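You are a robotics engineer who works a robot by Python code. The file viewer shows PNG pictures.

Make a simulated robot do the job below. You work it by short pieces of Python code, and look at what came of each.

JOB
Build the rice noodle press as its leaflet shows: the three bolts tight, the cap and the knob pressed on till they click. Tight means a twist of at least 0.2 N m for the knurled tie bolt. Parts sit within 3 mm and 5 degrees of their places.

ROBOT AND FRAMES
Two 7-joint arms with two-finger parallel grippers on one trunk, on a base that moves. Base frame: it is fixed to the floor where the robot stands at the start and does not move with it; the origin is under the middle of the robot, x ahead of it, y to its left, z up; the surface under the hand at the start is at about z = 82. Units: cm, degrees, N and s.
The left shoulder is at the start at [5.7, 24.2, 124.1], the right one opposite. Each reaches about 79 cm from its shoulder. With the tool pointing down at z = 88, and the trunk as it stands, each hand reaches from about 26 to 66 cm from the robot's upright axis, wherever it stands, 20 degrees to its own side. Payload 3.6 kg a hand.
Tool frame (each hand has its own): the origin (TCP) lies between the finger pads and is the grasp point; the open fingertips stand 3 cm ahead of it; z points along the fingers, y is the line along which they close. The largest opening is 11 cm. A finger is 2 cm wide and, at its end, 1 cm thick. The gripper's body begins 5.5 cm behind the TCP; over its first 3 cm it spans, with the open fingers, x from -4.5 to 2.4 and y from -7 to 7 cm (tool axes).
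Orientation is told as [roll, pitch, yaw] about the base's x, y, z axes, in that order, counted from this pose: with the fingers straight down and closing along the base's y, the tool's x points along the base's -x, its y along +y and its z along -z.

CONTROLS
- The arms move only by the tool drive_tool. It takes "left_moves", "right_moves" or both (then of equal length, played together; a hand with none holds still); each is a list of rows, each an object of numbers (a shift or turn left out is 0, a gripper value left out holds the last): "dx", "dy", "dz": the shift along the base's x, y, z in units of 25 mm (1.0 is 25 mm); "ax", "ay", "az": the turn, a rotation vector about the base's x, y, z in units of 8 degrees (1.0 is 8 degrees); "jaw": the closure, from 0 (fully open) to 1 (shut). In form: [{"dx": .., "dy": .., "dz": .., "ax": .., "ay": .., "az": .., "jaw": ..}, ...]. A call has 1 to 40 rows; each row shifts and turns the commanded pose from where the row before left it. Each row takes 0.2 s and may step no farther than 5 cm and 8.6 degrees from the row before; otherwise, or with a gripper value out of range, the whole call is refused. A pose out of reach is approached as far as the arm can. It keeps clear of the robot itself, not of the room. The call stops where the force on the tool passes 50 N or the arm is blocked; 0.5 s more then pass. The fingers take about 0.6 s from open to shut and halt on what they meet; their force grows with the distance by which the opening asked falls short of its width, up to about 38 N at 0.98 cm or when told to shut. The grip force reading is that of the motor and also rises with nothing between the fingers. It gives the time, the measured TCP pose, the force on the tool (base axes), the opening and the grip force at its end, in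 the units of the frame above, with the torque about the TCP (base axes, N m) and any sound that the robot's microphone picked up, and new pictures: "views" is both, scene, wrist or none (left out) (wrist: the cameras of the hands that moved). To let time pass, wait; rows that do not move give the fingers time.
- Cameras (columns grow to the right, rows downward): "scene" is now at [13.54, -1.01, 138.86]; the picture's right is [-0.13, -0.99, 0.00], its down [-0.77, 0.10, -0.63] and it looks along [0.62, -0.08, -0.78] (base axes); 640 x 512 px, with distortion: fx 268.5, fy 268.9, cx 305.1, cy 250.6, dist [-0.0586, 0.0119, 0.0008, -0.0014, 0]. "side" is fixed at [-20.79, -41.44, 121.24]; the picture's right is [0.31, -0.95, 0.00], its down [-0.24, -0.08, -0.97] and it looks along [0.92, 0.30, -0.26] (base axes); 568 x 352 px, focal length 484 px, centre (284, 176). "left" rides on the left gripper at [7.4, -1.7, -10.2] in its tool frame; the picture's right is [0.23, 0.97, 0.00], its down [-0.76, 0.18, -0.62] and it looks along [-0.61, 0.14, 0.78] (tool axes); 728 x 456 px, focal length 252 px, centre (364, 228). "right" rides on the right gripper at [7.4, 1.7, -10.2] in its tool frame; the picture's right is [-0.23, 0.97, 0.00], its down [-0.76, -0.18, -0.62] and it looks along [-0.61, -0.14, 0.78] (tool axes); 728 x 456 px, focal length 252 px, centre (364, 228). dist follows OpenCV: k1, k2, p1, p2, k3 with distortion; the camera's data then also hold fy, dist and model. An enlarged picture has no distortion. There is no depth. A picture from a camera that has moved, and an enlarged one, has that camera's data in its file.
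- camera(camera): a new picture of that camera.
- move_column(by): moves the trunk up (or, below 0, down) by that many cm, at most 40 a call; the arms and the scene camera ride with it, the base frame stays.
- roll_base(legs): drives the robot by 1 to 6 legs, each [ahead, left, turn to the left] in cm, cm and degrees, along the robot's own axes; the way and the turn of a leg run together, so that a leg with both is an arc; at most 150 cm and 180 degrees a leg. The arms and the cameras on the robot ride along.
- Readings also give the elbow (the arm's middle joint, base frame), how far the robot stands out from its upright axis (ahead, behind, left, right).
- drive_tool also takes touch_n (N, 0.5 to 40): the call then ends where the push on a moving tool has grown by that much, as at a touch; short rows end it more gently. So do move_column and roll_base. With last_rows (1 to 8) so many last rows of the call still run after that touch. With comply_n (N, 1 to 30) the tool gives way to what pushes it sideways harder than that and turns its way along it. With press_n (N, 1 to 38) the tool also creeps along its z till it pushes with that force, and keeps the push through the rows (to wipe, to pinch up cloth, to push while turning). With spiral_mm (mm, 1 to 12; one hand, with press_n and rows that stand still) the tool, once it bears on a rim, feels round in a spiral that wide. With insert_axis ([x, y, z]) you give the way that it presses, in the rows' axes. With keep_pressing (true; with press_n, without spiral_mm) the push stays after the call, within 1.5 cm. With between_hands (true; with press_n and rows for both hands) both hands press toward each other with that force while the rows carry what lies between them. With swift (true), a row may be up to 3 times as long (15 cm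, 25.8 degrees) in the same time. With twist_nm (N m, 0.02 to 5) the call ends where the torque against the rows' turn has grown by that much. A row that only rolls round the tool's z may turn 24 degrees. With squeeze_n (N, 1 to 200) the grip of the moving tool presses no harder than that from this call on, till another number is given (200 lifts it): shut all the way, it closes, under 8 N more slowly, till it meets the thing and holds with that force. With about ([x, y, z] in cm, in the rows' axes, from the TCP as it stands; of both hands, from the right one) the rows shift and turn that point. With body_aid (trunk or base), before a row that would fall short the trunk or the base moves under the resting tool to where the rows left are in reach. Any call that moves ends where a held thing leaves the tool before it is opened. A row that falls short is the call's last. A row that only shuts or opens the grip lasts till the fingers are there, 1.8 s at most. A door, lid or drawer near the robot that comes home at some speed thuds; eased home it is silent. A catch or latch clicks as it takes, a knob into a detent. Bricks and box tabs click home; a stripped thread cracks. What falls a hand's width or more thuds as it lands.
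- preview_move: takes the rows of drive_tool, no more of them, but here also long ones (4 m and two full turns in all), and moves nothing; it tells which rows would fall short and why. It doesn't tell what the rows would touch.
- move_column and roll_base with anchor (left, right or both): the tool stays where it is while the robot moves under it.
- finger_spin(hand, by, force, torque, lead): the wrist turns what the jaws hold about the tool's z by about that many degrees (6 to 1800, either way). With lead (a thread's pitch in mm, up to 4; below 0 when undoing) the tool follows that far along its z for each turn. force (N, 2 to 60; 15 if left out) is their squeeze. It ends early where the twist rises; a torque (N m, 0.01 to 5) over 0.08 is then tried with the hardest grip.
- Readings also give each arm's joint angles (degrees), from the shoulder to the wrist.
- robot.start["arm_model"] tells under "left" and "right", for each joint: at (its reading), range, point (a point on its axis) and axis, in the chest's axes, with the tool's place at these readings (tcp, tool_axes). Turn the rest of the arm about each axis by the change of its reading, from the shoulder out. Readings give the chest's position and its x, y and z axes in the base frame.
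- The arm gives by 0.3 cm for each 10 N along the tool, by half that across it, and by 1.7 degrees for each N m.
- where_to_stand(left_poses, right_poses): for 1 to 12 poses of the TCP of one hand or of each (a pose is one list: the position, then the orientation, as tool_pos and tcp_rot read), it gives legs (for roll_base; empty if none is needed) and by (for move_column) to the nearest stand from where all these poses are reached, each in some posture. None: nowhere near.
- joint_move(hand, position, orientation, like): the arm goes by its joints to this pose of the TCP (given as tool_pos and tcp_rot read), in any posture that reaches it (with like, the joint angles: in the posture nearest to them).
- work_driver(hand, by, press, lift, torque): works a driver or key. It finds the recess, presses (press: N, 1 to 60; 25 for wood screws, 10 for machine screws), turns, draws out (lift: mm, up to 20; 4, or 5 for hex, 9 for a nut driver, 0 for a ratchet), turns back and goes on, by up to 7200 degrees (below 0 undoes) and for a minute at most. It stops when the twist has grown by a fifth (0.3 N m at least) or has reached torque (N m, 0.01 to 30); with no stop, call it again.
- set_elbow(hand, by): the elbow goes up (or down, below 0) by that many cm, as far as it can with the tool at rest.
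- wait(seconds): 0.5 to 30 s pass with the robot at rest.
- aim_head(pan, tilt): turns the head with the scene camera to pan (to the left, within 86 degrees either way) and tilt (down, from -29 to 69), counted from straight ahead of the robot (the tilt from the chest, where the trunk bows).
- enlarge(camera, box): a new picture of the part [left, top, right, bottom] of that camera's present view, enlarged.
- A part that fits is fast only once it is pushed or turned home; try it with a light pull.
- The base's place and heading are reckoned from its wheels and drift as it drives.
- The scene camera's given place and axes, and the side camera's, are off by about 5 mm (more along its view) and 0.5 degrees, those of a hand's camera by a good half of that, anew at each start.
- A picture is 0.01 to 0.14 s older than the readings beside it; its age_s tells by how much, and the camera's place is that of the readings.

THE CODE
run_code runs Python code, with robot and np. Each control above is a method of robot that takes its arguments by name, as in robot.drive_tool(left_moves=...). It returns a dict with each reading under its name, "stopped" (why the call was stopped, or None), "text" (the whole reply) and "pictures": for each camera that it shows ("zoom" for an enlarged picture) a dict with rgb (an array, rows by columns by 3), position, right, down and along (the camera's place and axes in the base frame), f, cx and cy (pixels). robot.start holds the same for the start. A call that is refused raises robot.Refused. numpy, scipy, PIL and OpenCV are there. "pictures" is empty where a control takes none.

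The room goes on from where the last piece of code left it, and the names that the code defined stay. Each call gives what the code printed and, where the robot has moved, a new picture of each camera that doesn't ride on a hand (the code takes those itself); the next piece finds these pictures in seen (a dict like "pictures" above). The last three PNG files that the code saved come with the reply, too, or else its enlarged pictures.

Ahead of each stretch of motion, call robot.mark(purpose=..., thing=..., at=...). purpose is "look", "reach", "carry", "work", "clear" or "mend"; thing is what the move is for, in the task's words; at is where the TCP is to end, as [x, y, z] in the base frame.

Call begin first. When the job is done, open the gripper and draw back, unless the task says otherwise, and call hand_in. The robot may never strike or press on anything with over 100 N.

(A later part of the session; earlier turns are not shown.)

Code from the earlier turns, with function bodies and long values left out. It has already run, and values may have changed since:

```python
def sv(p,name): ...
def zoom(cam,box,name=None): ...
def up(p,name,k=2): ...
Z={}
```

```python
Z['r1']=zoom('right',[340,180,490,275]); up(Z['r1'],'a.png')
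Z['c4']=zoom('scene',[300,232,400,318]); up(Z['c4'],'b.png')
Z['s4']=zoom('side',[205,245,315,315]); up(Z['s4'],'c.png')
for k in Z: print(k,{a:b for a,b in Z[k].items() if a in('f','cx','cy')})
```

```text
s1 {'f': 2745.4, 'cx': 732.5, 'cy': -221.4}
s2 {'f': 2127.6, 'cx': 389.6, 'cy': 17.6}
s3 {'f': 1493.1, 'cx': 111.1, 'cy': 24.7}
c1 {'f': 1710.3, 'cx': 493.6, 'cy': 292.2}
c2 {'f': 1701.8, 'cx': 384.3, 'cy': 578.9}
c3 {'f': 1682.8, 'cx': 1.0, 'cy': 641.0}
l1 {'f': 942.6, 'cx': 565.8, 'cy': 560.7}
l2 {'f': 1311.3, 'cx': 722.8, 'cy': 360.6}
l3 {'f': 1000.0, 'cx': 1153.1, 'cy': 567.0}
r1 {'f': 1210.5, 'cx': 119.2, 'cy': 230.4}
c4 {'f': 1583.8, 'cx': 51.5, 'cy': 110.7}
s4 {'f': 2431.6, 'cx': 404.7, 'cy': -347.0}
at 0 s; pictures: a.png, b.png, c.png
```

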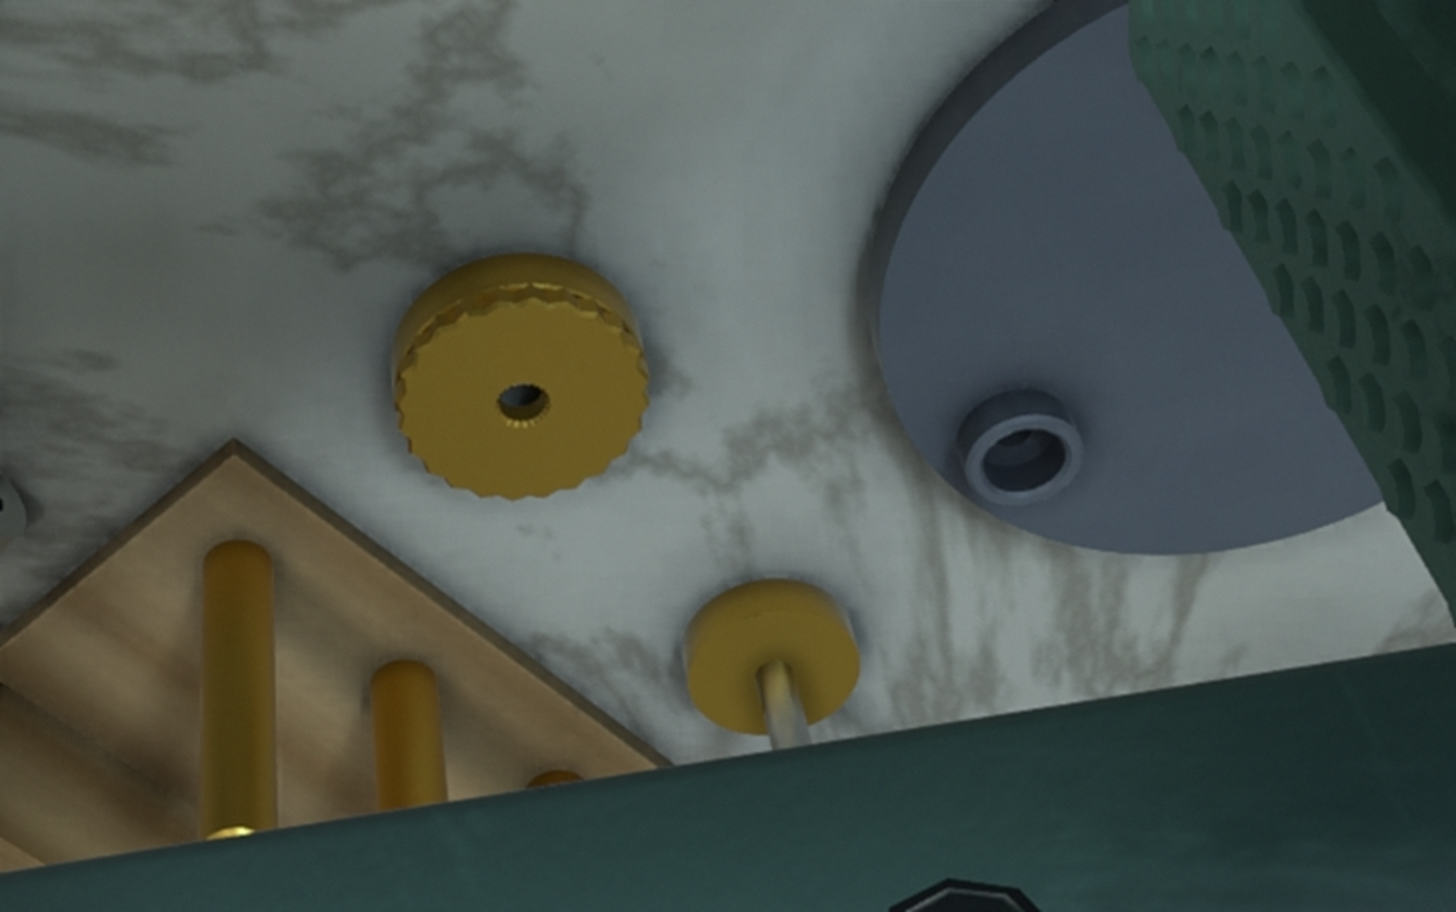

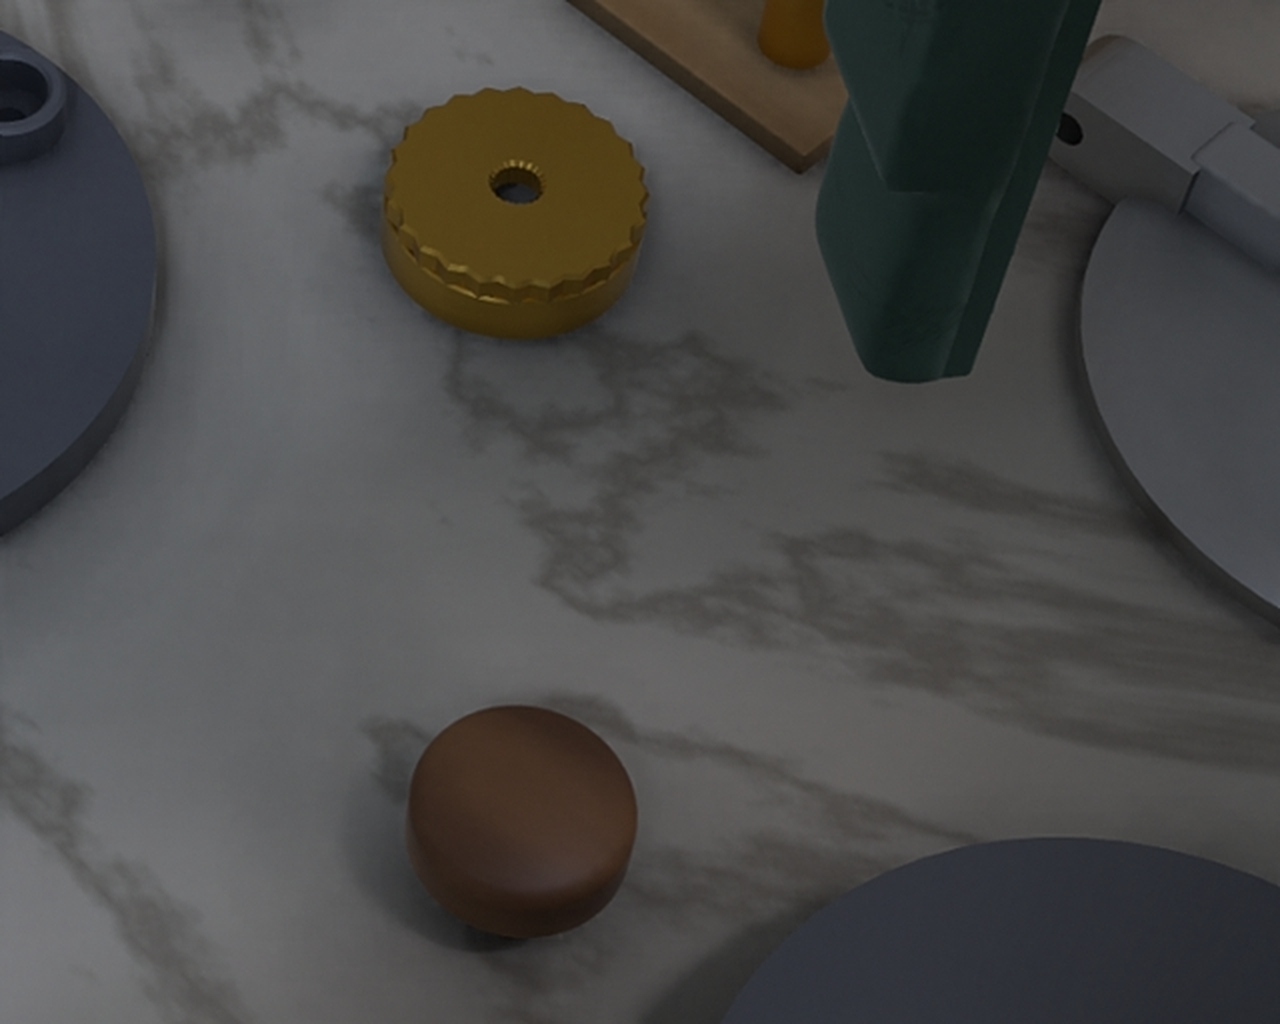

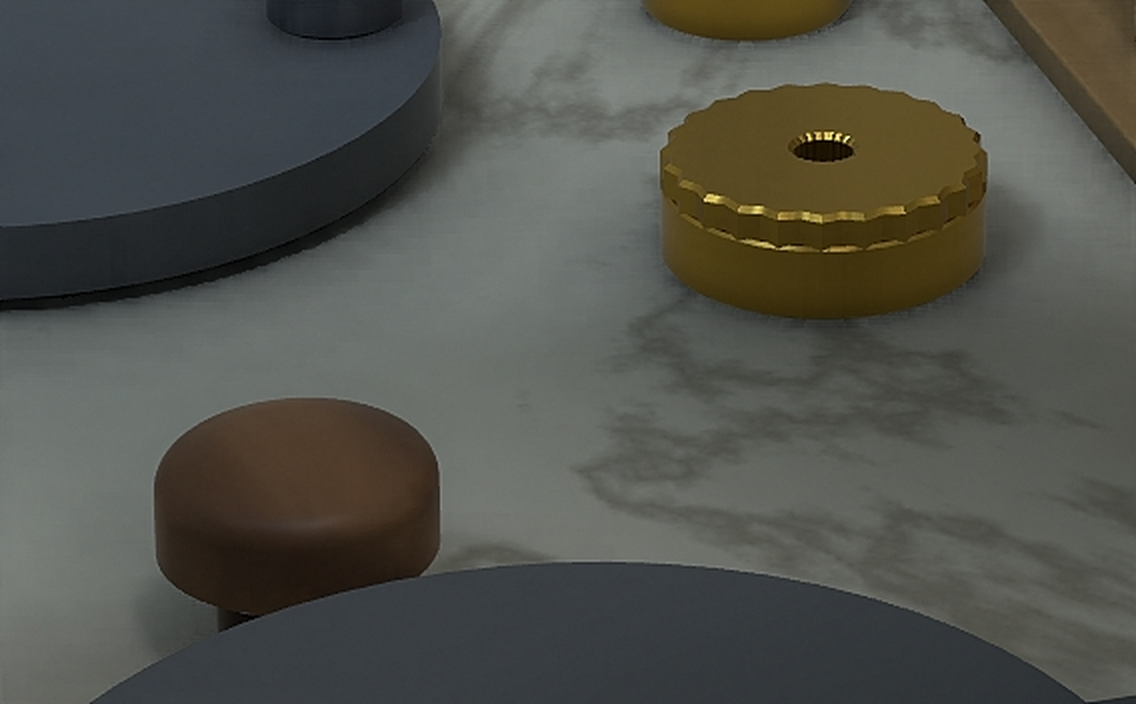

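```python
from scipy.optimize import least_squares
from scipy.spatial.transform import Rotation as Rot
import cv2
def camR(p):
    R=np.array([p['right'],p['down'],p['along']],float).T
    u,s,vt=np.linalg.svd(R); return u@vt
CAM={'s':'side','c':'scene','l':'left','r':'right'}
for k in Z: Z[k]['cam']=CAM[k[0]]
corr={c:np.zeros(6) for c in CAM.values()}
def pose(p,cr=None):
    c=(cr or corr)[p['cam']]; R=camR(p)
    return np.array(p['position'])+R@c[:3], R@Rot.from_rotvec(np.radians(c[3:])).as_matrix()
def proj(p,X,cr=None):
    o,R=pose(p,cr); q=(np.asarray(X,float)-o)@R
    return np.stack([p['f']*q[...,0]/q[...,2]+p['cx'],p['f']*q[...,1]/q[...,2]+p['cy']],-1)
def ray(p,uv):
    o,R=pose(p); d=R@np.array([(uv[0]-p['cx'])/p['f'],(uv[1]-p['cy'])/p['f'],1]); return o,d/np.linalg.norm(d)
def onz(p,uv,z,k=2):
    o,d=ray(p,(np.array(uv)+.5)/k); return o+d*(z-o[2])/d[2]
OBS=[]
def ob(k,**kw):
    for n,uv in kw.items(): OBS.append((k,n,(np.array(uv,float)+.5)/2))
ob('s1',A=(370,231),B=(928,296),C=(403,472),die=(362,134))
ob('c1',A=(374,504),B=(883,443),C=(676,833),die=(185,312),pld=(1120,232))
ob('l1',A=(832,541),B=(450,466),C=(661,151),die=(939,775))
ob('r1',B=(1023,460),cap=(523,405),pld=(774,672))
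ob('c4',cap=(517,182)); ob('s4',cap=(823,147))
ob('l3',cap=(1128,183),P2=(814,635),P3=(601,399),B2=(447,815),B3=(202,590),k1=(853,138),k3=(317,391),h2=(657,670),h3=(457,463))
ob('c3',P1=(394,487),P2=(596,620),P3=(816,764),B1=(684,210),B2=(895,329),k2=(216,818),k4=(604,419),k5=(515,472),h1=(635,494),k3=(1167,768))
ob('s3',P1=(393,157),P2=(455,209),P3=(526,269),B1=(641,48),B2=(718,95),B3=(804,146),k1=(471,626),k2=(299,419),k3=(877,413),k5=(565,250),h1=(634,268),h2=(708,326),h3=(792,390))
ob('c2',bar=(236,316),H1=(546,315),H3=(823,518),plt=(914,420))
ob('s2',bar=(312,83),H3=(815,422),plt=(722,137),pld=(724,589))
ob('l2',bar=(752,685),H1=(501,732))
ob('r1',k1=(234,455))
def tri(obs):
    A=np.zeros((3,3));b=np.zeros(3)
    for k,uv in obs:
        o,d=ray(Z[k],uv); M=np.eye(3)-np.outer(d,d); A+=M;b+=M@o
    return np.linalg.solve(A,b)
def BA():
    global corr,PT
    names=sorted({n for k,n,uv in OBS if sum(1 for o in OBS if o[1]==n)>1})
    X0=[tri([(k,uv) for k,n,uv in OBS if n==m]) for m in names]
    cams=list(CAM.values())
    sig={'side':[.4,.4,.7,.4,.4,.4],'scene':[.4,.4,.7,.4,.4,.4],'left':[.22,.22,.35,.22,.22,.22],'right':[.22,.22,.35,.22,.22,.22]}
    def res(x):
        cr={c:x[6*i:6*i+6] for i,c in enumerate(cams)}
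        P=dict(zip(names,x[24:].reshape(-1,3)))
        r=[(proj(Z[k],P[n],cr)-uv)/0.6 for k,n,uv in OBS if n in P]
        r+= [cr[c]/np.array(sig[c]) for c in cams]
        for g in (['A','B','C'],['P1','P2','P3'],['B1','B2','B3'],['H1','H3'],['k1','k2'],['k3','k5','h1','h2','h3']):
            z=np.array([P[n][2] for n in g]); r.append((z-z.mean())/0.01)
        r.append((P['plt']-P['pld'])[:2]/0.03)
        return np.concatenate(r)
    s=least_squares(res,np.concatenate([np.concatenate([corr[c] for c in cams]),np.ravel(X0)]),loss='soft_l1',f_scale=2)
    corr={c:s.x[6*i:6*i+6] for i,c in enumerate(cams)}
    PT=dict(zip(names,s.x[24:].reshape(-1,3)))
    print('rms',np.sqrt(np.mean(s.fun**2)))
np.set_printoptions(precision=2,suppress=True,linewidth=160)
BA()
print(corr)
for n in PT: print(n,PT[n])
for a,b in('AB','BC','CA'): print(np.linalg.norm(PT[a]-PT[b]))
zp=PT['H1'][2]
H=[onz(Z['c2'],u,zp) for u in [(546,315),(949,264),(823,518)]]; print(H,np.mean(H,0))
for u in [(469,370),(1078,370),(775,182),(775,566),(669,362),(877,362),(727,281),(767,276),(914,378),(905,403),(654,412),(679,432)]:
    q=onz(Z['c2'],u,zp)-np.mean(H,0); print(u,q,np.linalg.norm(q),np.degrees(np.arctan2(q[1],q[0])))
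```

```text
rms 0.4474268081868554
{'side': array([-0.23, -0.02,  0.16,  0.11,  0.2 , -0.1 ]), 'scene': array([ 0.28, -0.01, -0.1 ,  0.24,  0.11,  0.23]), 'left': array([-0.01,  0.08,  0.55, -0.14,  0.37,  0.01]), 'right': array([-0.04, -0.06, -0.43,  0.11, -0.02, -0.09])}
A [60.85  5.25 84.61]
B [61.12 -5.44 84.62]
B1 [ 76.61 -25.1   95.62]
B2 [ 71.66 -28.43  95.61]
B3 [ 66.7  -31.75  95.61]
C [51.71 -0.33 84.62]
H1 [85.86 -5.19 84.21]
H3 [ 77.   -11.12  84.21]
P1 [ 71.7  -17.77  92.54]
P2 [ 66.73 -21.06  92.54]
P3 [ 61.79 -24.39  92.54]
bar [76.15  2.18 92.23]
cap [ 57.51 -16.62  83.81]
die [68.25  9.51 83.29]
h1 [ 76.62 -25.15  87.8 ]
h2 [ 71.7  -28.47  87.8 ]
h3 [ 66.77 -31.8   87.8 ]
k1 [ 58.43 -23.78  82.52]
k2 [ 72.35 -14.42  82.52]
k3 [ 65.58 -34.49  87.8 ]
k5 [ 77.84 -22.48  87.8 ]
pld [ 68.07 -11.63  83.15]
plt [ 68.08 -11.61  94.26]
10.689850129328137
10.703648151168624
10.704845512337869
[array([85.88, -5.19, 84.21]), array([ 86.6 , -15.87,  84.21]), array([ 77.03, -11.14,  84.21])] [ 83.17 -10.73  84.21]
(469, 370) [0.73 7.7  0.  ] 7.732745093328757 84.58109986988754
(1078, 370) [-1.36 -7.66  0.  ] 7.776441070121125 -100.06667250191033
(775, 182) [ 7.62 -1.1   0.  ] 7.695653182311684 -8.199930986351085
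(775, 566) [-7.72  0.99  0.  ] 7.778594127357708 172.70611885009177
(669, 362) [0.36 2.62 0.  ] 2.6425468984489457 82.06750683929289
(877, 362) [-0.35 -2.64  0.  ] 2.6625973085013093 -97.56827619755994
(727, 281) [3.5  0.73 0.  ] 3.570141884407322 11.775004887076204
(767, 276) [ 3.56 -0.34  0.  ] 3.580400535384716 -5.37307902312083
(914, 378) [-1.11 -3.47  0.  ] 3.645544200573424 -107.79284815500363
(905, 403) [-2.07 -3.09  0.  ] 3.7143579603984302 -123.78508218353392
(654, 412) [-1.57  3.22  0.  ] 3.5809806313984605 115.91605259691167
(679, 432) [-2.43  2.69  0.  ] 3.6220718224406583 132.0486242079684
at 0 s; pictures: none, as the robot has not moved
```

```python
S0=robot.start['pictures']['scene']; S0['cam']='scene'
print({k:v for k,v in S0.items() if k!='rgb'})
def und(p,uv):
    K=np.array([[p['f'],0,p['cx']],[0,p.get('fy',p['f']),p['cy']],[0,0,1]])
    n=cv2.undistortPoints(np.array([[uv]],float),K,np.array(p['dist'],float))[0,0]
    return n*p['f']+[p['cx'],p['cy']]
th=np.radians(33.8); U=np.array([np.cos(th),np.sin(th),0]); V=np.array([np.sin(th),-np.cos(th),0])
def uvz(X): return np.array([X@U,X@V,X[2]])
for n,uv,z in [('table corner',(201,223),82),('front edge',(386,437),82),('wall foot',(10,495),0),('wall foot2',(250,333),0),('basefront',(300,439),25)]:
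    X=onz(S0,und(S0,uv),z,1); print(n,X,uvz(X))
for n,k,uv,z in [('back corner','c2',(878,65),82),('wall','c2',(0,516),82),('splash','c2',(1279,320),82)]:
    X=onz(Z[k],uv,z); print(n,X,uvz(X))
for n in PT: print(n,uvz(PT[n]))
D0=robot.start['pictures']['side']; D0['cam']='side'; Z['S0']=S0; Z['D0']=D0
X=tri([('S0',und(S0,(356,54))),('D0',(390,73))]); print('leaflet top',X,uvz(X))
X=tri([('S0',und(S0,(316,147))),('D0',(335,176))]); print('leaflet bottom',X,uvz(X))
def width(k,u1,u2,X):
    p=Z[k]; 
    r=0
    for u in (u1,u2):
        o,d=ray(p,(np.array(u)+.5)/2); n=np.array([-d[1],d[0]]);n/=np.linalg.norm(n); r+=abs((X[:2]-o[:2])@n)
    return r
def zat(k,uv,X,r=0):
    o,d=ray(Z[k],(np.array(uv)+.5)/2); h=np.linalg.norm(d[:2]); t=((X[:2]-o[:2])@d[:2]/h-r)/h; return (o+d*t)[2]
BC=(PT['A']+PT['B']+PT['C'])/3; print('base c',BC,uvz(BC))
print('base d',width('s1',(81,440),(1050,380),BC),'socket od',width('s1',(318,480),(488,475),PT['C']),'id',width('s1',(343,473),(463,471),PT['C']))
print('pillar',width('s2',(983,200),(1060,200),PT['P1']),'hole',width('c2',(1144,354),(1188,354),PT['P1']),'bottom',zat('s2',(1017,597),PT['P1'],1))
print('bolt head',width('s3',(762,150),(846,150),PT['B3']),'shaft',width('s3',(785,300),(809,300),PT['B3']),'head bottom',zat('s3',(803,204),PT['B3'],1.25))
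print('barrel',width('s2',(213,100),(414,100),PT['bar']),'id',width('c2',(132,320),(340,312),PT['bar']),'flange',width('s2',(176,280),(460,270),PT['bar']),'fl top',zat('s2',(318,311),PT['bar'],3.6),'fl bot',zat('s2',(318,330),PT['bar'],3.6),'bottom',zat('s2',(322,498),PT['bar'],2.55))
print('die',width('s1',(246,150),(480,135),PT['die']),'id',width('s1',(264,138),(461,130),PT['die']),'bot',zat('c1',(180,425),PT['die'],2.2))
print('plunger',width('s2',(631,595),(818,595),PT['pld']),'rod',width('s2',(702,300),(745,300),PT['pld']),zat('s2',(724,676),PT['pld'],2.2))
print('cap',width('s4',(662,220),(986,220),PT['cap']),zat('s4',(824,319),PT['cap'],2.9))
KN=tri([('s4',np.array([297,470])/2),('c4',np.array([523,803])/2)]);print('knob',KN,width('s4',(154,510),(440,510),KN),zat('s4',(297,615),KN,2.2))
print('base top',zat('s1',(404,569),PT['C'],1.35))
```

```text
{'position': array([ 13.54,  -1.01, 138.86]), 'right': array([-0.13, -0.99,  0.  ]), 'down': array([-0.77,  0.1 , -0.63]), 'along': array([ 0.62, -0.08, -0.78]), 'f': 268.5, 'cx': 305.1, 'cy': 250.6, 'fy': 268.9, 'dist': array([-0.06,  0.01,  0.  , -0.  ,  0.  ]), 'model': 'radial', 'age_s': 0.065, 'cam': 'scene'}
table corner [73.64 22.01 82.  ] [73.44 22.68 82.  ]
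front edge [ 14.81 -16.08  82.  ] [ 3.36 21.6  82.  ]
wall foot [ 16.4  116.85   0.  ] [ 78.63 -87.98   0.  ]
wall foot2 [72.27 20.43  0.  ] [71.42 23.22  0.  ]
basefront [19.97 -0.46 25.  ] [16.33 11.49 25.  ]
back corner [ 99.15 -15.99  82.  ] [73.5  68.45 82.  ]
wall [82.49  9.16 82.  ] [73.65 38.28 82.  ]
splash [ 85.94 -24.83  82.  ] [57.6  68.44 82.  ]
A [53.48 29.49 84.61]
B [47.76 38.52 84.62]
B1 [49.7  63.48 95.62]
B2 [43.73 63.49 95.61]
B3 [37.76 63.49 95.61]
C [42.79 29.04 84.62]
H1 [68.47 52.07 84.21]
H3 [57.8  52.08 84.21]
P1 [49.7  54.65 92.54]
P2 [43.74 54.63 92.54]
P3 [37.78 54.64 92.54]
bar [64.49 40.55 92.23]
cap [38.55 45.81 83.81]
die [62.01 30.07 83.29]
h1 [49.68 63.52 87.8 ]
h2 [43.75 63.54 87.8 ]
h3 [37.8  63.57 87.8 ]
k1 [35.33 52.27 82.52]
k2 [52.1  52.22 82.52]
k3 [35.31 65.14 87.8 ]
k5 [52.17 61.98 87.8 ]
pld [50.09 47.53 83.15]
plt [50.11 47.52 94.26]
leaflet top [104.91 -28.97 115.52] [ 71.07  82.43 115.52]
leaflet bottom [ 99.49 -16.8   89.12] [73.33 69.31 89.12]
base c [57.89 -0.17 84.62] [48.01 32.35 84.62]
base d 16.33598683651425 socket od 2.6721922263303535 id 1.8846802092577972
pillar 1.7951509722650898 hole 0.9440096179908729 bottom 82.73252525571154
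bolt head 2.4761078160258414 shaft 0.716946040467509 head bottom 94.19047085512491
barrel 5.136410708562195 id 4.532012939983252 flange 7.341489446698616 fl top 87.24640853669777 fl bot 86.74304264173156 bottom 81.83661171054244
die 4.454450687781568 id 3.7442551322356343 bot 82.0924101140614
plunger 4.401132801972415 rod 0.9935518420928235 81.90405240904761
cap 5.9362883627810366 81.81530545768904
knob [ 41.58 -13.13  84.84] 4.382001132546093 83.6128598103904
base top 83.56789062807022
at 0 s; pictures: none, as the robot has not moved
```

```python
AM=robot.start['arm_model']
def fk(q,h='right',full=False):
    m=AM[h]; R=np.eye(3); t=np.zeros(3); pts=[]
    for i in range(7):
        a=np.array(m['axis'][i]);a/=np.linalg.norm(a); p=np.array(m['point'][i]); pts.append(R@p+t)
        Ri=Rot.from_rotvec(a*np.radians(q[i]-m['at'][i])).as_matrix()
        t=R@(p-Ri@p)+t; R=R@Ri
    return R@np.array(m['tcp'])+t, R@np.array(m['tool_axes']).T, pts
R0=np.diag([-1.,1,-1])
def Rtool(rpy): return Rot.from_euler('xyz',rpy,degrees=True).as_matrix()@R0
def Rz(a): return Rot.from_euler('z',a,degrees=True).as_matrix()
def ik(pos,rpy,cp,cR,q0,h='right',ez=None):
    lo,hi=np.array(AM[h]['range']).T
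    def res(q):
        p,R,pts=fk(q,h)
        r=[(cR@p+cp-pos)*10,Rot.from_matrix(cR@R@Rtool(rpy).T).as_rotvec()*300,(q-q0)*0.002]
        if ez is not None: r.append([((cR@pts[3]+cp)[2]-ez)*0.05])
        return np.concatenate(r)
    s=least_squares(res,np.clip(q0,lo+1,hi-1),bounds=(lo,hi))
    return s.x,np.linalg.norm(s.fun[:6])/10,cR@fk(s.x,h)[2][3]+cp
cp0=np.array(robot.start['chest position']); cR0=np.array(robot.start['chest axes']).T
q0=np.array(robot.start['right_joint angles'])
T=[('P3',[61.8,-24.4,92],-56),('P1',[71.7,-17.8,92],-56),('C',[51.7,-.3,93],-56),('A',[60.9,5.3,110],-56),('plate',[78.3,-12.5,85.6],-70),('B1',[76.6,-25.1,97],-56),('B1u',[76.6,-25.1,111],-56),('bar',[76.2,2.2,92],-30),('die',[68.3,9.5,85.3],-56),('knob',[41.6,-13.1,86],-56),('cap',[57.5,-16.6,85.3],-56),('top',[57.9,0,114],-56)]
for hd,u0 in[(33,11.5)]:
    cp=Rz(hd)@cp0+U*u0; cR=Rz(hd)@cR0
    for n,p,y in T:
        q,e,el=ik(np.array(p),[0,0,y],cp,cR,q0,ez=125); print(n,q.round(),round(e,2),uvz(el).round())
print(robot.where_to_stand(right_poses=[p+[0,0,y] for n,p,y in T])['text'])
for k,uv in [('s2',(190,330)),('s2',(393,346)),('s2',(420,341)),('c2',(160,605)),('c2',(143,585)),('c2',(398,571)),('c2',(409,548))]:
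    for z in (86.0,):
        q=onz(Z[k],uv,z)-PT['bar']; print(k,uv,z,np.linalg.norm(q[:2]).round(2),np.degrees(np.arctan2(q[1],q[0])).round(1))
Z['s5']=zoom('side',[205,178,260,230]); up(Z['s5'],'a.png')
Z['c5']=zoom('scene',[240,175,290,220]); up(Z['c5'],'b.png')
g=zoom('scene',[350,110,590,275]); up(g,'c.png',1.5)
```

```text
P3 [  82.  103. -104.  110. -118.   74. -103.] 0.0 [ 12.  55. 124.]
P1 [ 111.   81. -132.   90. -108.   74. -104.] 0.0 [ 24.  55. 124.]
C [ 104.   67. -128.  134. -132.   78.  -43.] 0.0 [ 31.  52. 124.]
A [  98.   61.  -84.  115. -126.  120.  -78.] 0.0 [ 34.  51. 125.]
plate [ 100.   53. -147.   62.  -70.   54.  -98.] 0.0 [ 37.  49. 123.]
B1 [ 109.   82. -122.   73. -108.   86. -127.] 0.0 [ 23.  55. 124.]
B1u [ 110.   84.  -94.   74. -134.  123. -144.] 0.0 [ 22.  55. 125.]
bar [ 101.   47. -126.   72.  -95.   71. -117.] 0.0 [ 39.  46. 124.]
die [ 100.   34. -139.   80.  -88.   53.  -67.] 0.0 [ 44.  41. 124.]
knob [  32.   90.  -87.  144. -164.   69.  -40.] 0.35 [ 18.  56. 122.]
cap [  80.   91. -116.  117. -129.   63.  -74.] 0.0 [ 18.  56. 122.]
top [  98.   70.  -74.  124. -127.  131.  -84.] 0.0 [ 30.  53. 125.]
legs: [[30.0, 15.0, 0.0]]
by: 10.0
s2 (190, 330) 86.0 3.47 131.7
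s2 (393, 346) 86.0 3.41 -123.0
s2 (420, 341) 86.0 3.6 -110.8
c2 (160, 605) 86.0 3.35 129.8
c2 (143, 585) 86.0 3.26 115.4
c2 (398, 571) 86.0 3.4 -120.2
c2 (409, 548) 86.0 3.38 -106.2
at 0 s; pictures: scene, side, a.png, b.png, c.png
```

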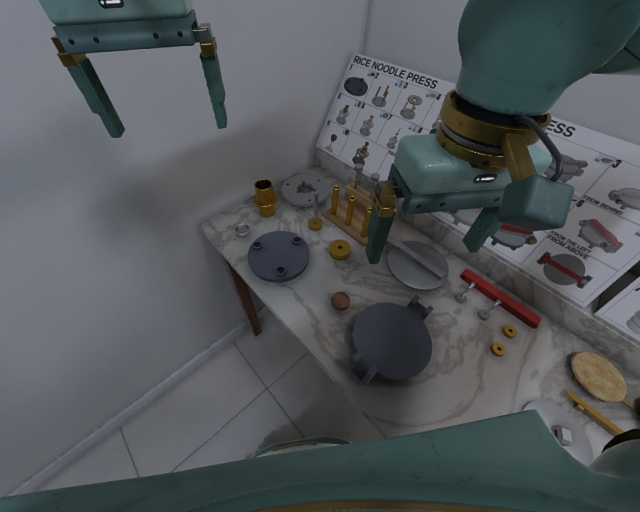

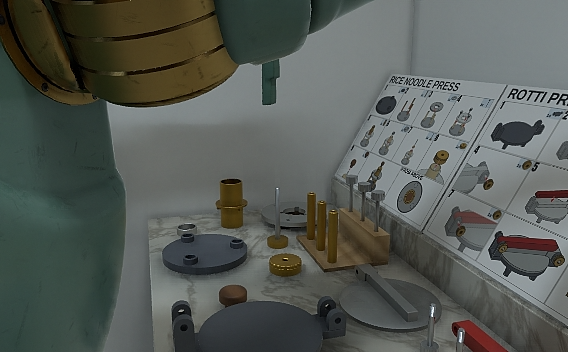

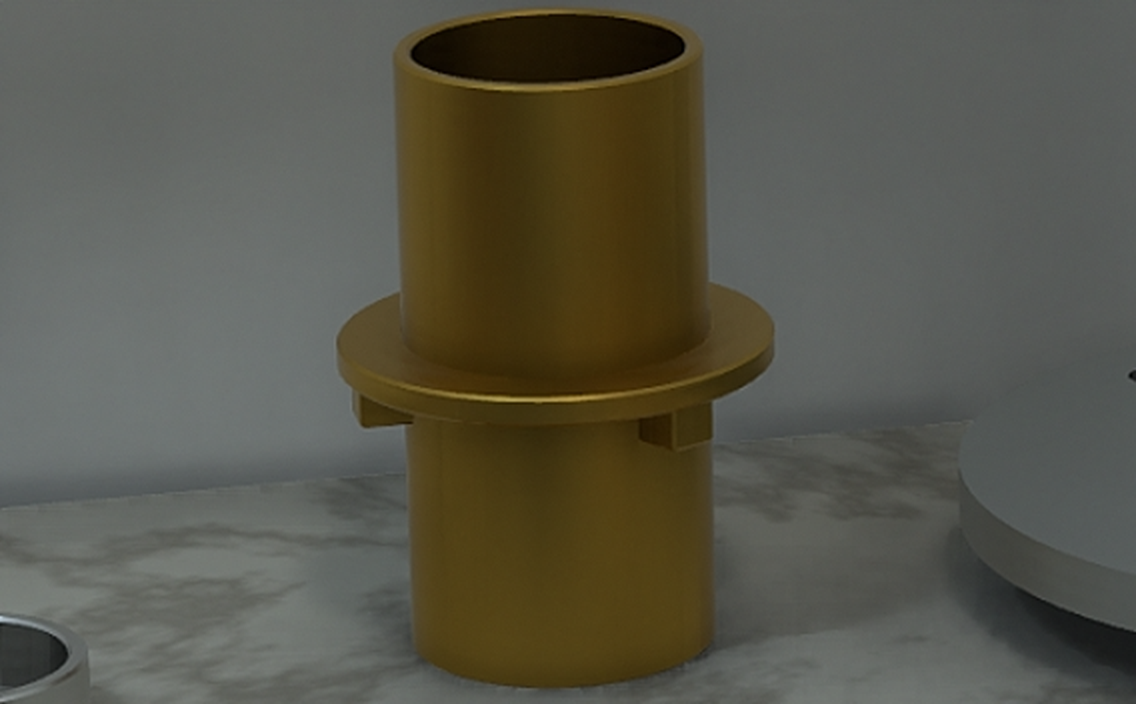

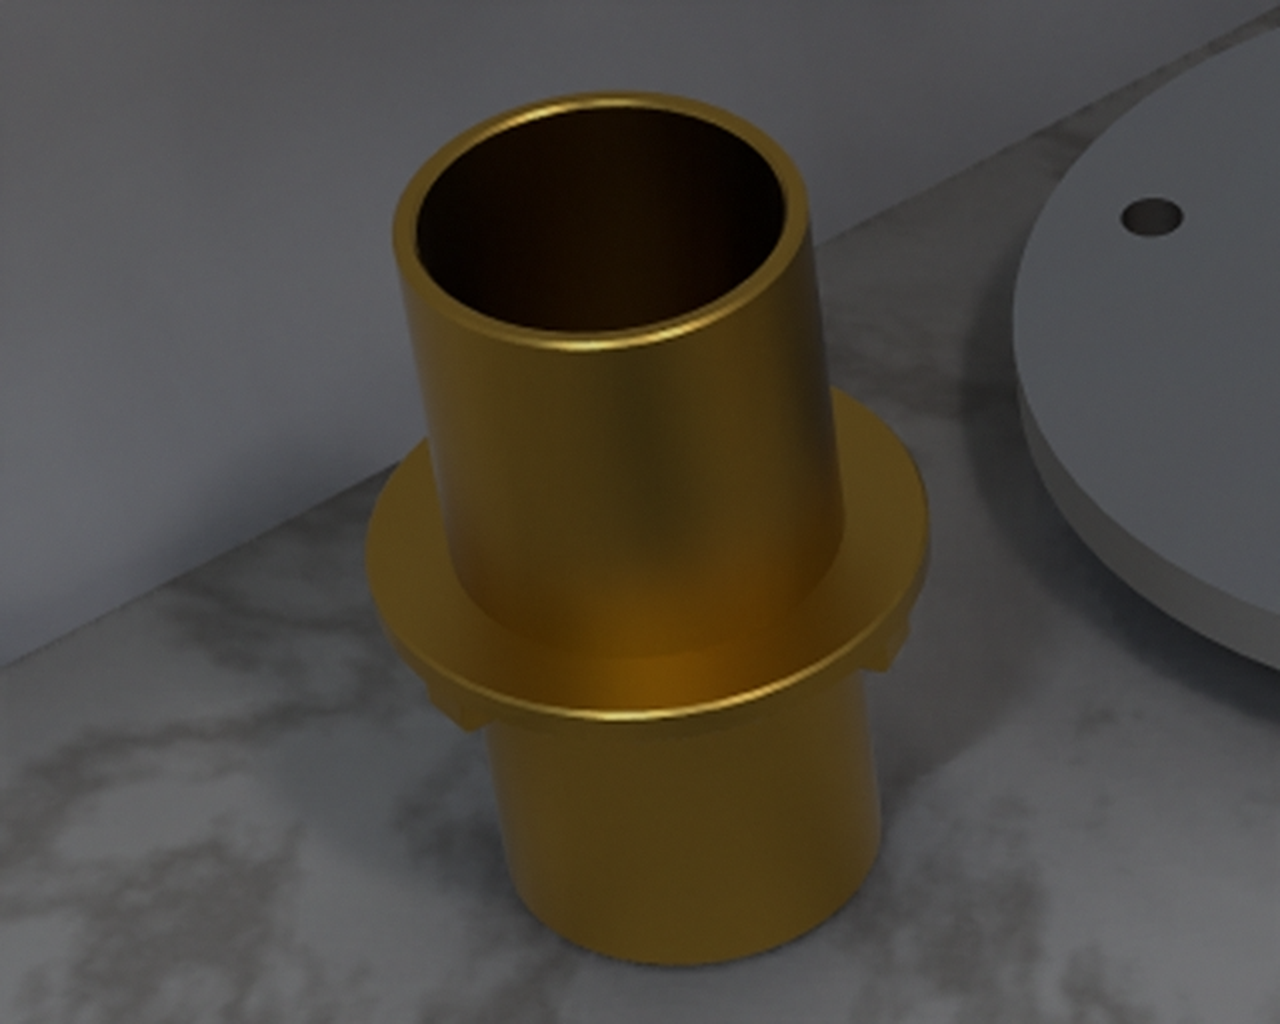

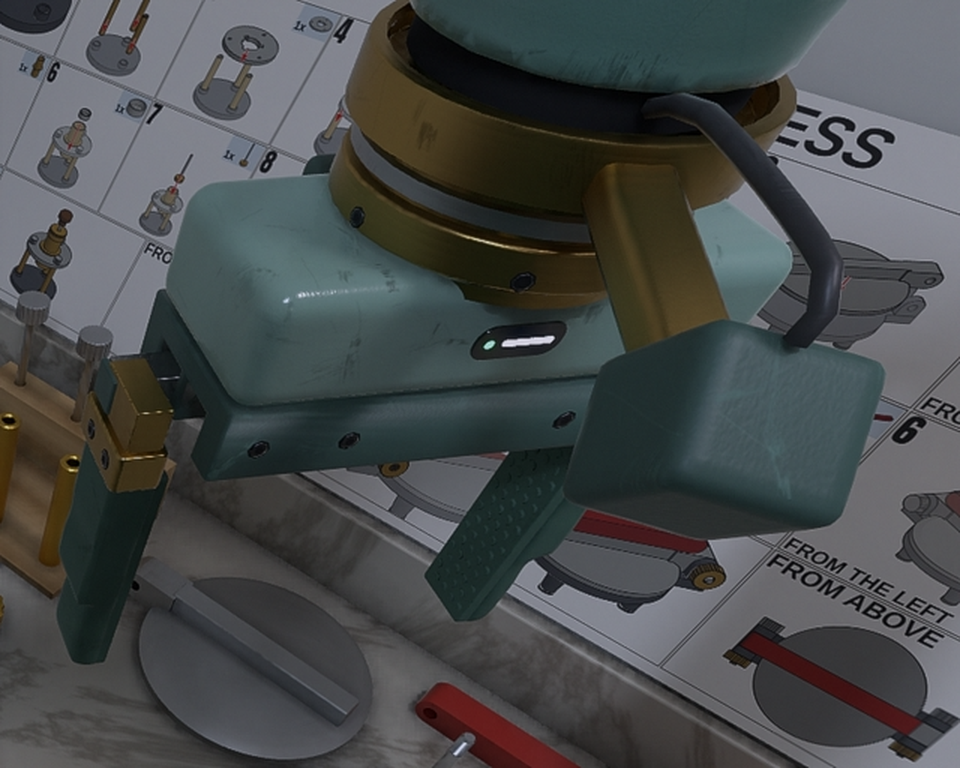

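```python
robot.mark(purpose='reach',thing='first pillar',at=[61.8,-24.4,92.5])
r=robot.roll_base(legs=[[9.9,3.0,33]])
print(r['text'])
```

```text
time_s: 2.1
left_tool_pos: [41.12, 38.75, 127.49]
left_tcp_rot: [0.0, 0.0, 32.8]
left_force: [-0.4, -0.3, 0.7]
left_wrist_torque: [-0.02, 0.0, -0.01]
left_finger_gap: 11.02
left_grasp_force: 0.1
left_joint angles: [132.7, 23.9, -101.0, 86.5, 163.7, -119.4, 102.0]
left_elbow: [15.32, 50.17, 141.47]
right_tool_pos: [43.21, 7.53, 118.38]
right_tcp_rot: [0.0, 0.2, 32.7]
right_force: [-0.4, 0.1, -0.2]
right_wrist_torque: [-0.01, 0.03, -0.01]
right_finger_gap: 11.02
right_grasp_force: 0.2
right_joint angles: [120.1, 48.0, -85.4, 133.7, -101.4, 116.5, -131.4]
right_elbow: [55.21, -18.48, 133.72]
trunk travel left (down, up): [-35.6, 40.7]
robot x, y, heading: [8.48, 5.36, 32.6]
stands out: [51.1, 31.9, 41.1, 51.9]
chest position: [11.65, 7.36, 124.23]
chest axes: [[0.8371, 0.5375, -0.1023], [-0.5402, 0.8415, 0.0007], [0.0865, 0.0547, 0.9948]]
head pan, tilt: [-7.4, 51.2]
at 2 s; pictures: scene, side
```

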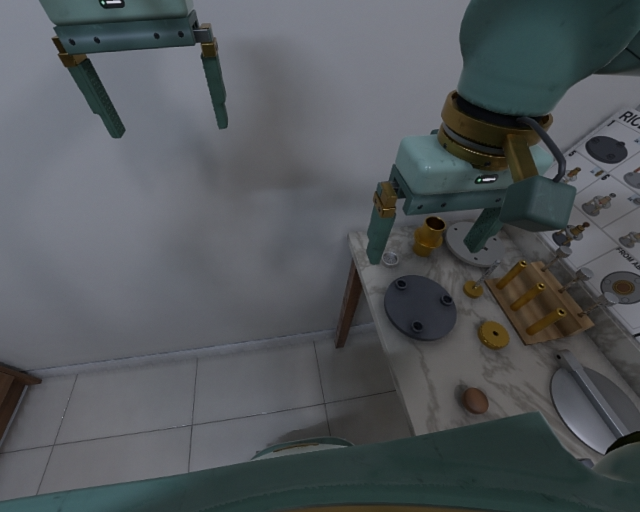

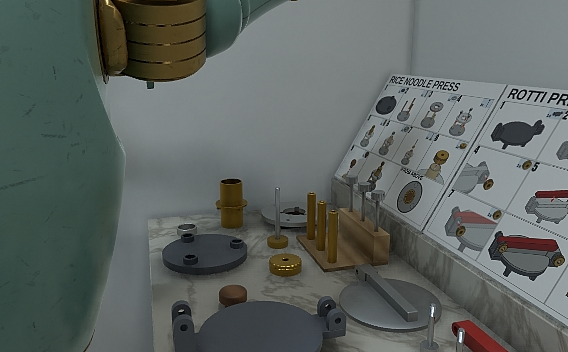

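```python
ST=r
FULL={'scene':(268.5,305.1,250.6,640,512),'side':(484,284,176,568,352),'right':(252.2,364,228,728,456),'left':(252.2,364,228,728,456)}
def look(cam,X,half,key=None):
    f,cx,cy,W,Hh=FULL[cam]
    p0=zoom(cam,[W//2-60,Hh//2-40,W//2+60,Hh//2+40]) if cam!='side' else Z['s1']
    q=(np.array(X)-p0['position'])@camR(p0); n=q[:2]/q[2]
    if cam=='scene':
        r2=n@n; n=n*(1-0.0586*r2+0.0119*r2*r2)
    c=n*f+[cx,cy]; hy=f*half/q[2]; hx=hy*W/Hh
    hx=min(hx,W/2);hy=min(hy,Hh/2)
    c=np.clip(c,[hx,hy],[W-hx,Hh-hy])
    p=zoom(cam,[int(round(c[0]-hx)),int(round(c[1]-hy)),int(round(c[0]+hx)),int(round(c[1]+hy))])
    p['cam']=cam; p['tcp']=np.array(ST['right_tool_pos']); p['rot']=np.array(ST['right_tcp_rot']); p['gap']=ST['right_finger_gap']; p['new']=True
    if key: Z[key]=p
    return p
up(look('scene',[62,1,84],13,'c6'),'a.png')
up(look('scene',[68,-23,90],15,'c7'),'b.png')
up(look('right',[62,1,84],12,'r2'),'c.png')
for k in('c6','c7','r2'):
    print(k,Z[k]['position'],{n:(proj(Z[k],PT[n])*2).round() for n in PT})
```

```text
c6 [ 20.4   11.83 138.86] {'A': array([442., 475.]), 'B': array([866., 618.]), 'B1': array([2025.,  169.]), 'B2': array([2241.,  378.]), 'B3': array([2490.,  620.]), 'C': array([594., 857.]), 'H1': array([945., -15.]), 'H3': array([1134.,  252.]), 'P1': array([1595.,  294.]), 'P2': array([1774.,  506.]), 'P3': array([1981.,  749.]), 'bar': array([754., -67.]), 'cap': array([1332.,  937.]), 'die': array([339., 250.]), 'h1': array([1788.,  360.]), 'h2': array([1966.,  559.]), 'h3': array([2168.,  785.]), 'k1': array([1638., 1050.]), 'k2': array([1222.,  449.]), 'k3': array([2324.,  879.]), 'k5': array([1667.,  291.]), 'pld': array([1116.,  522.]), 'plt': array([1353.,  274.])}
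c7 [ 20.4   11.83 138.86] {'A': array([-348.,  454.]), 'B': array([-50., 555.]), 'B1': array([765., 239.]), 'B2': array([917., 387.]), 'B3': array([1091.,  557.]), 'C': array([-241.,  723.]), 'H1': array([  6., 110.]), 'H3': array([138., 298.]), 'P1': array([463., 327.]), 'P2': array([588., 476.]), 'P3': array([733., 647.]), 'bar': array([-128.,   74.]), 'cap': array([278., 779.]), 'die': array([-420.,  297.]), 'h1': array([598., 374.]), 'h2': array([723., 514.]), 'h3': array([865., 673.]), 'k1': array([493., 858.]), 'k2': array([200., 437.]), 'k3': array([974., 738.]), 'k5': array([513., 325.]), 'pld': array([126., 488.]), 'plt': array([292., 313.])}
r2 [ 36.08   5.03 128.8 ] {'A': array([898., 488.]), 'B': array([485., 370.]), 'B1': array([-585.,  888.]), 'B2': array([-812.,  683.]), 'B3': array([-1083.,   438.]), 'C': array([757.,  80.]), 'H1': array([ 413., 1021.]), 'H3': array([235., 772.]), 'P1': array([-187.,  738.]), 'P2': array([-372.,  525.]), 'P3': array([-594.,  272.]), 'bar': array([ 622., 1051.]), 'cap': array([25., 69.]), 'die': array([982., 720.]), 'h1': array([-368.,  699.]), 'h2': array([-547.,  508.]), 'h3': array([-758.,  284.]), 'k1': array([-274.,  -16.]), 'k2': array([145., 584.]), 'k3': array([-913.,  196.]), 'k5': array([-253.,  761.]), 'pld': array([243., 499.]), 'plt': array([ 48., 734.])}
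at 2 s; pictures: a.png, b.png, c.png
```

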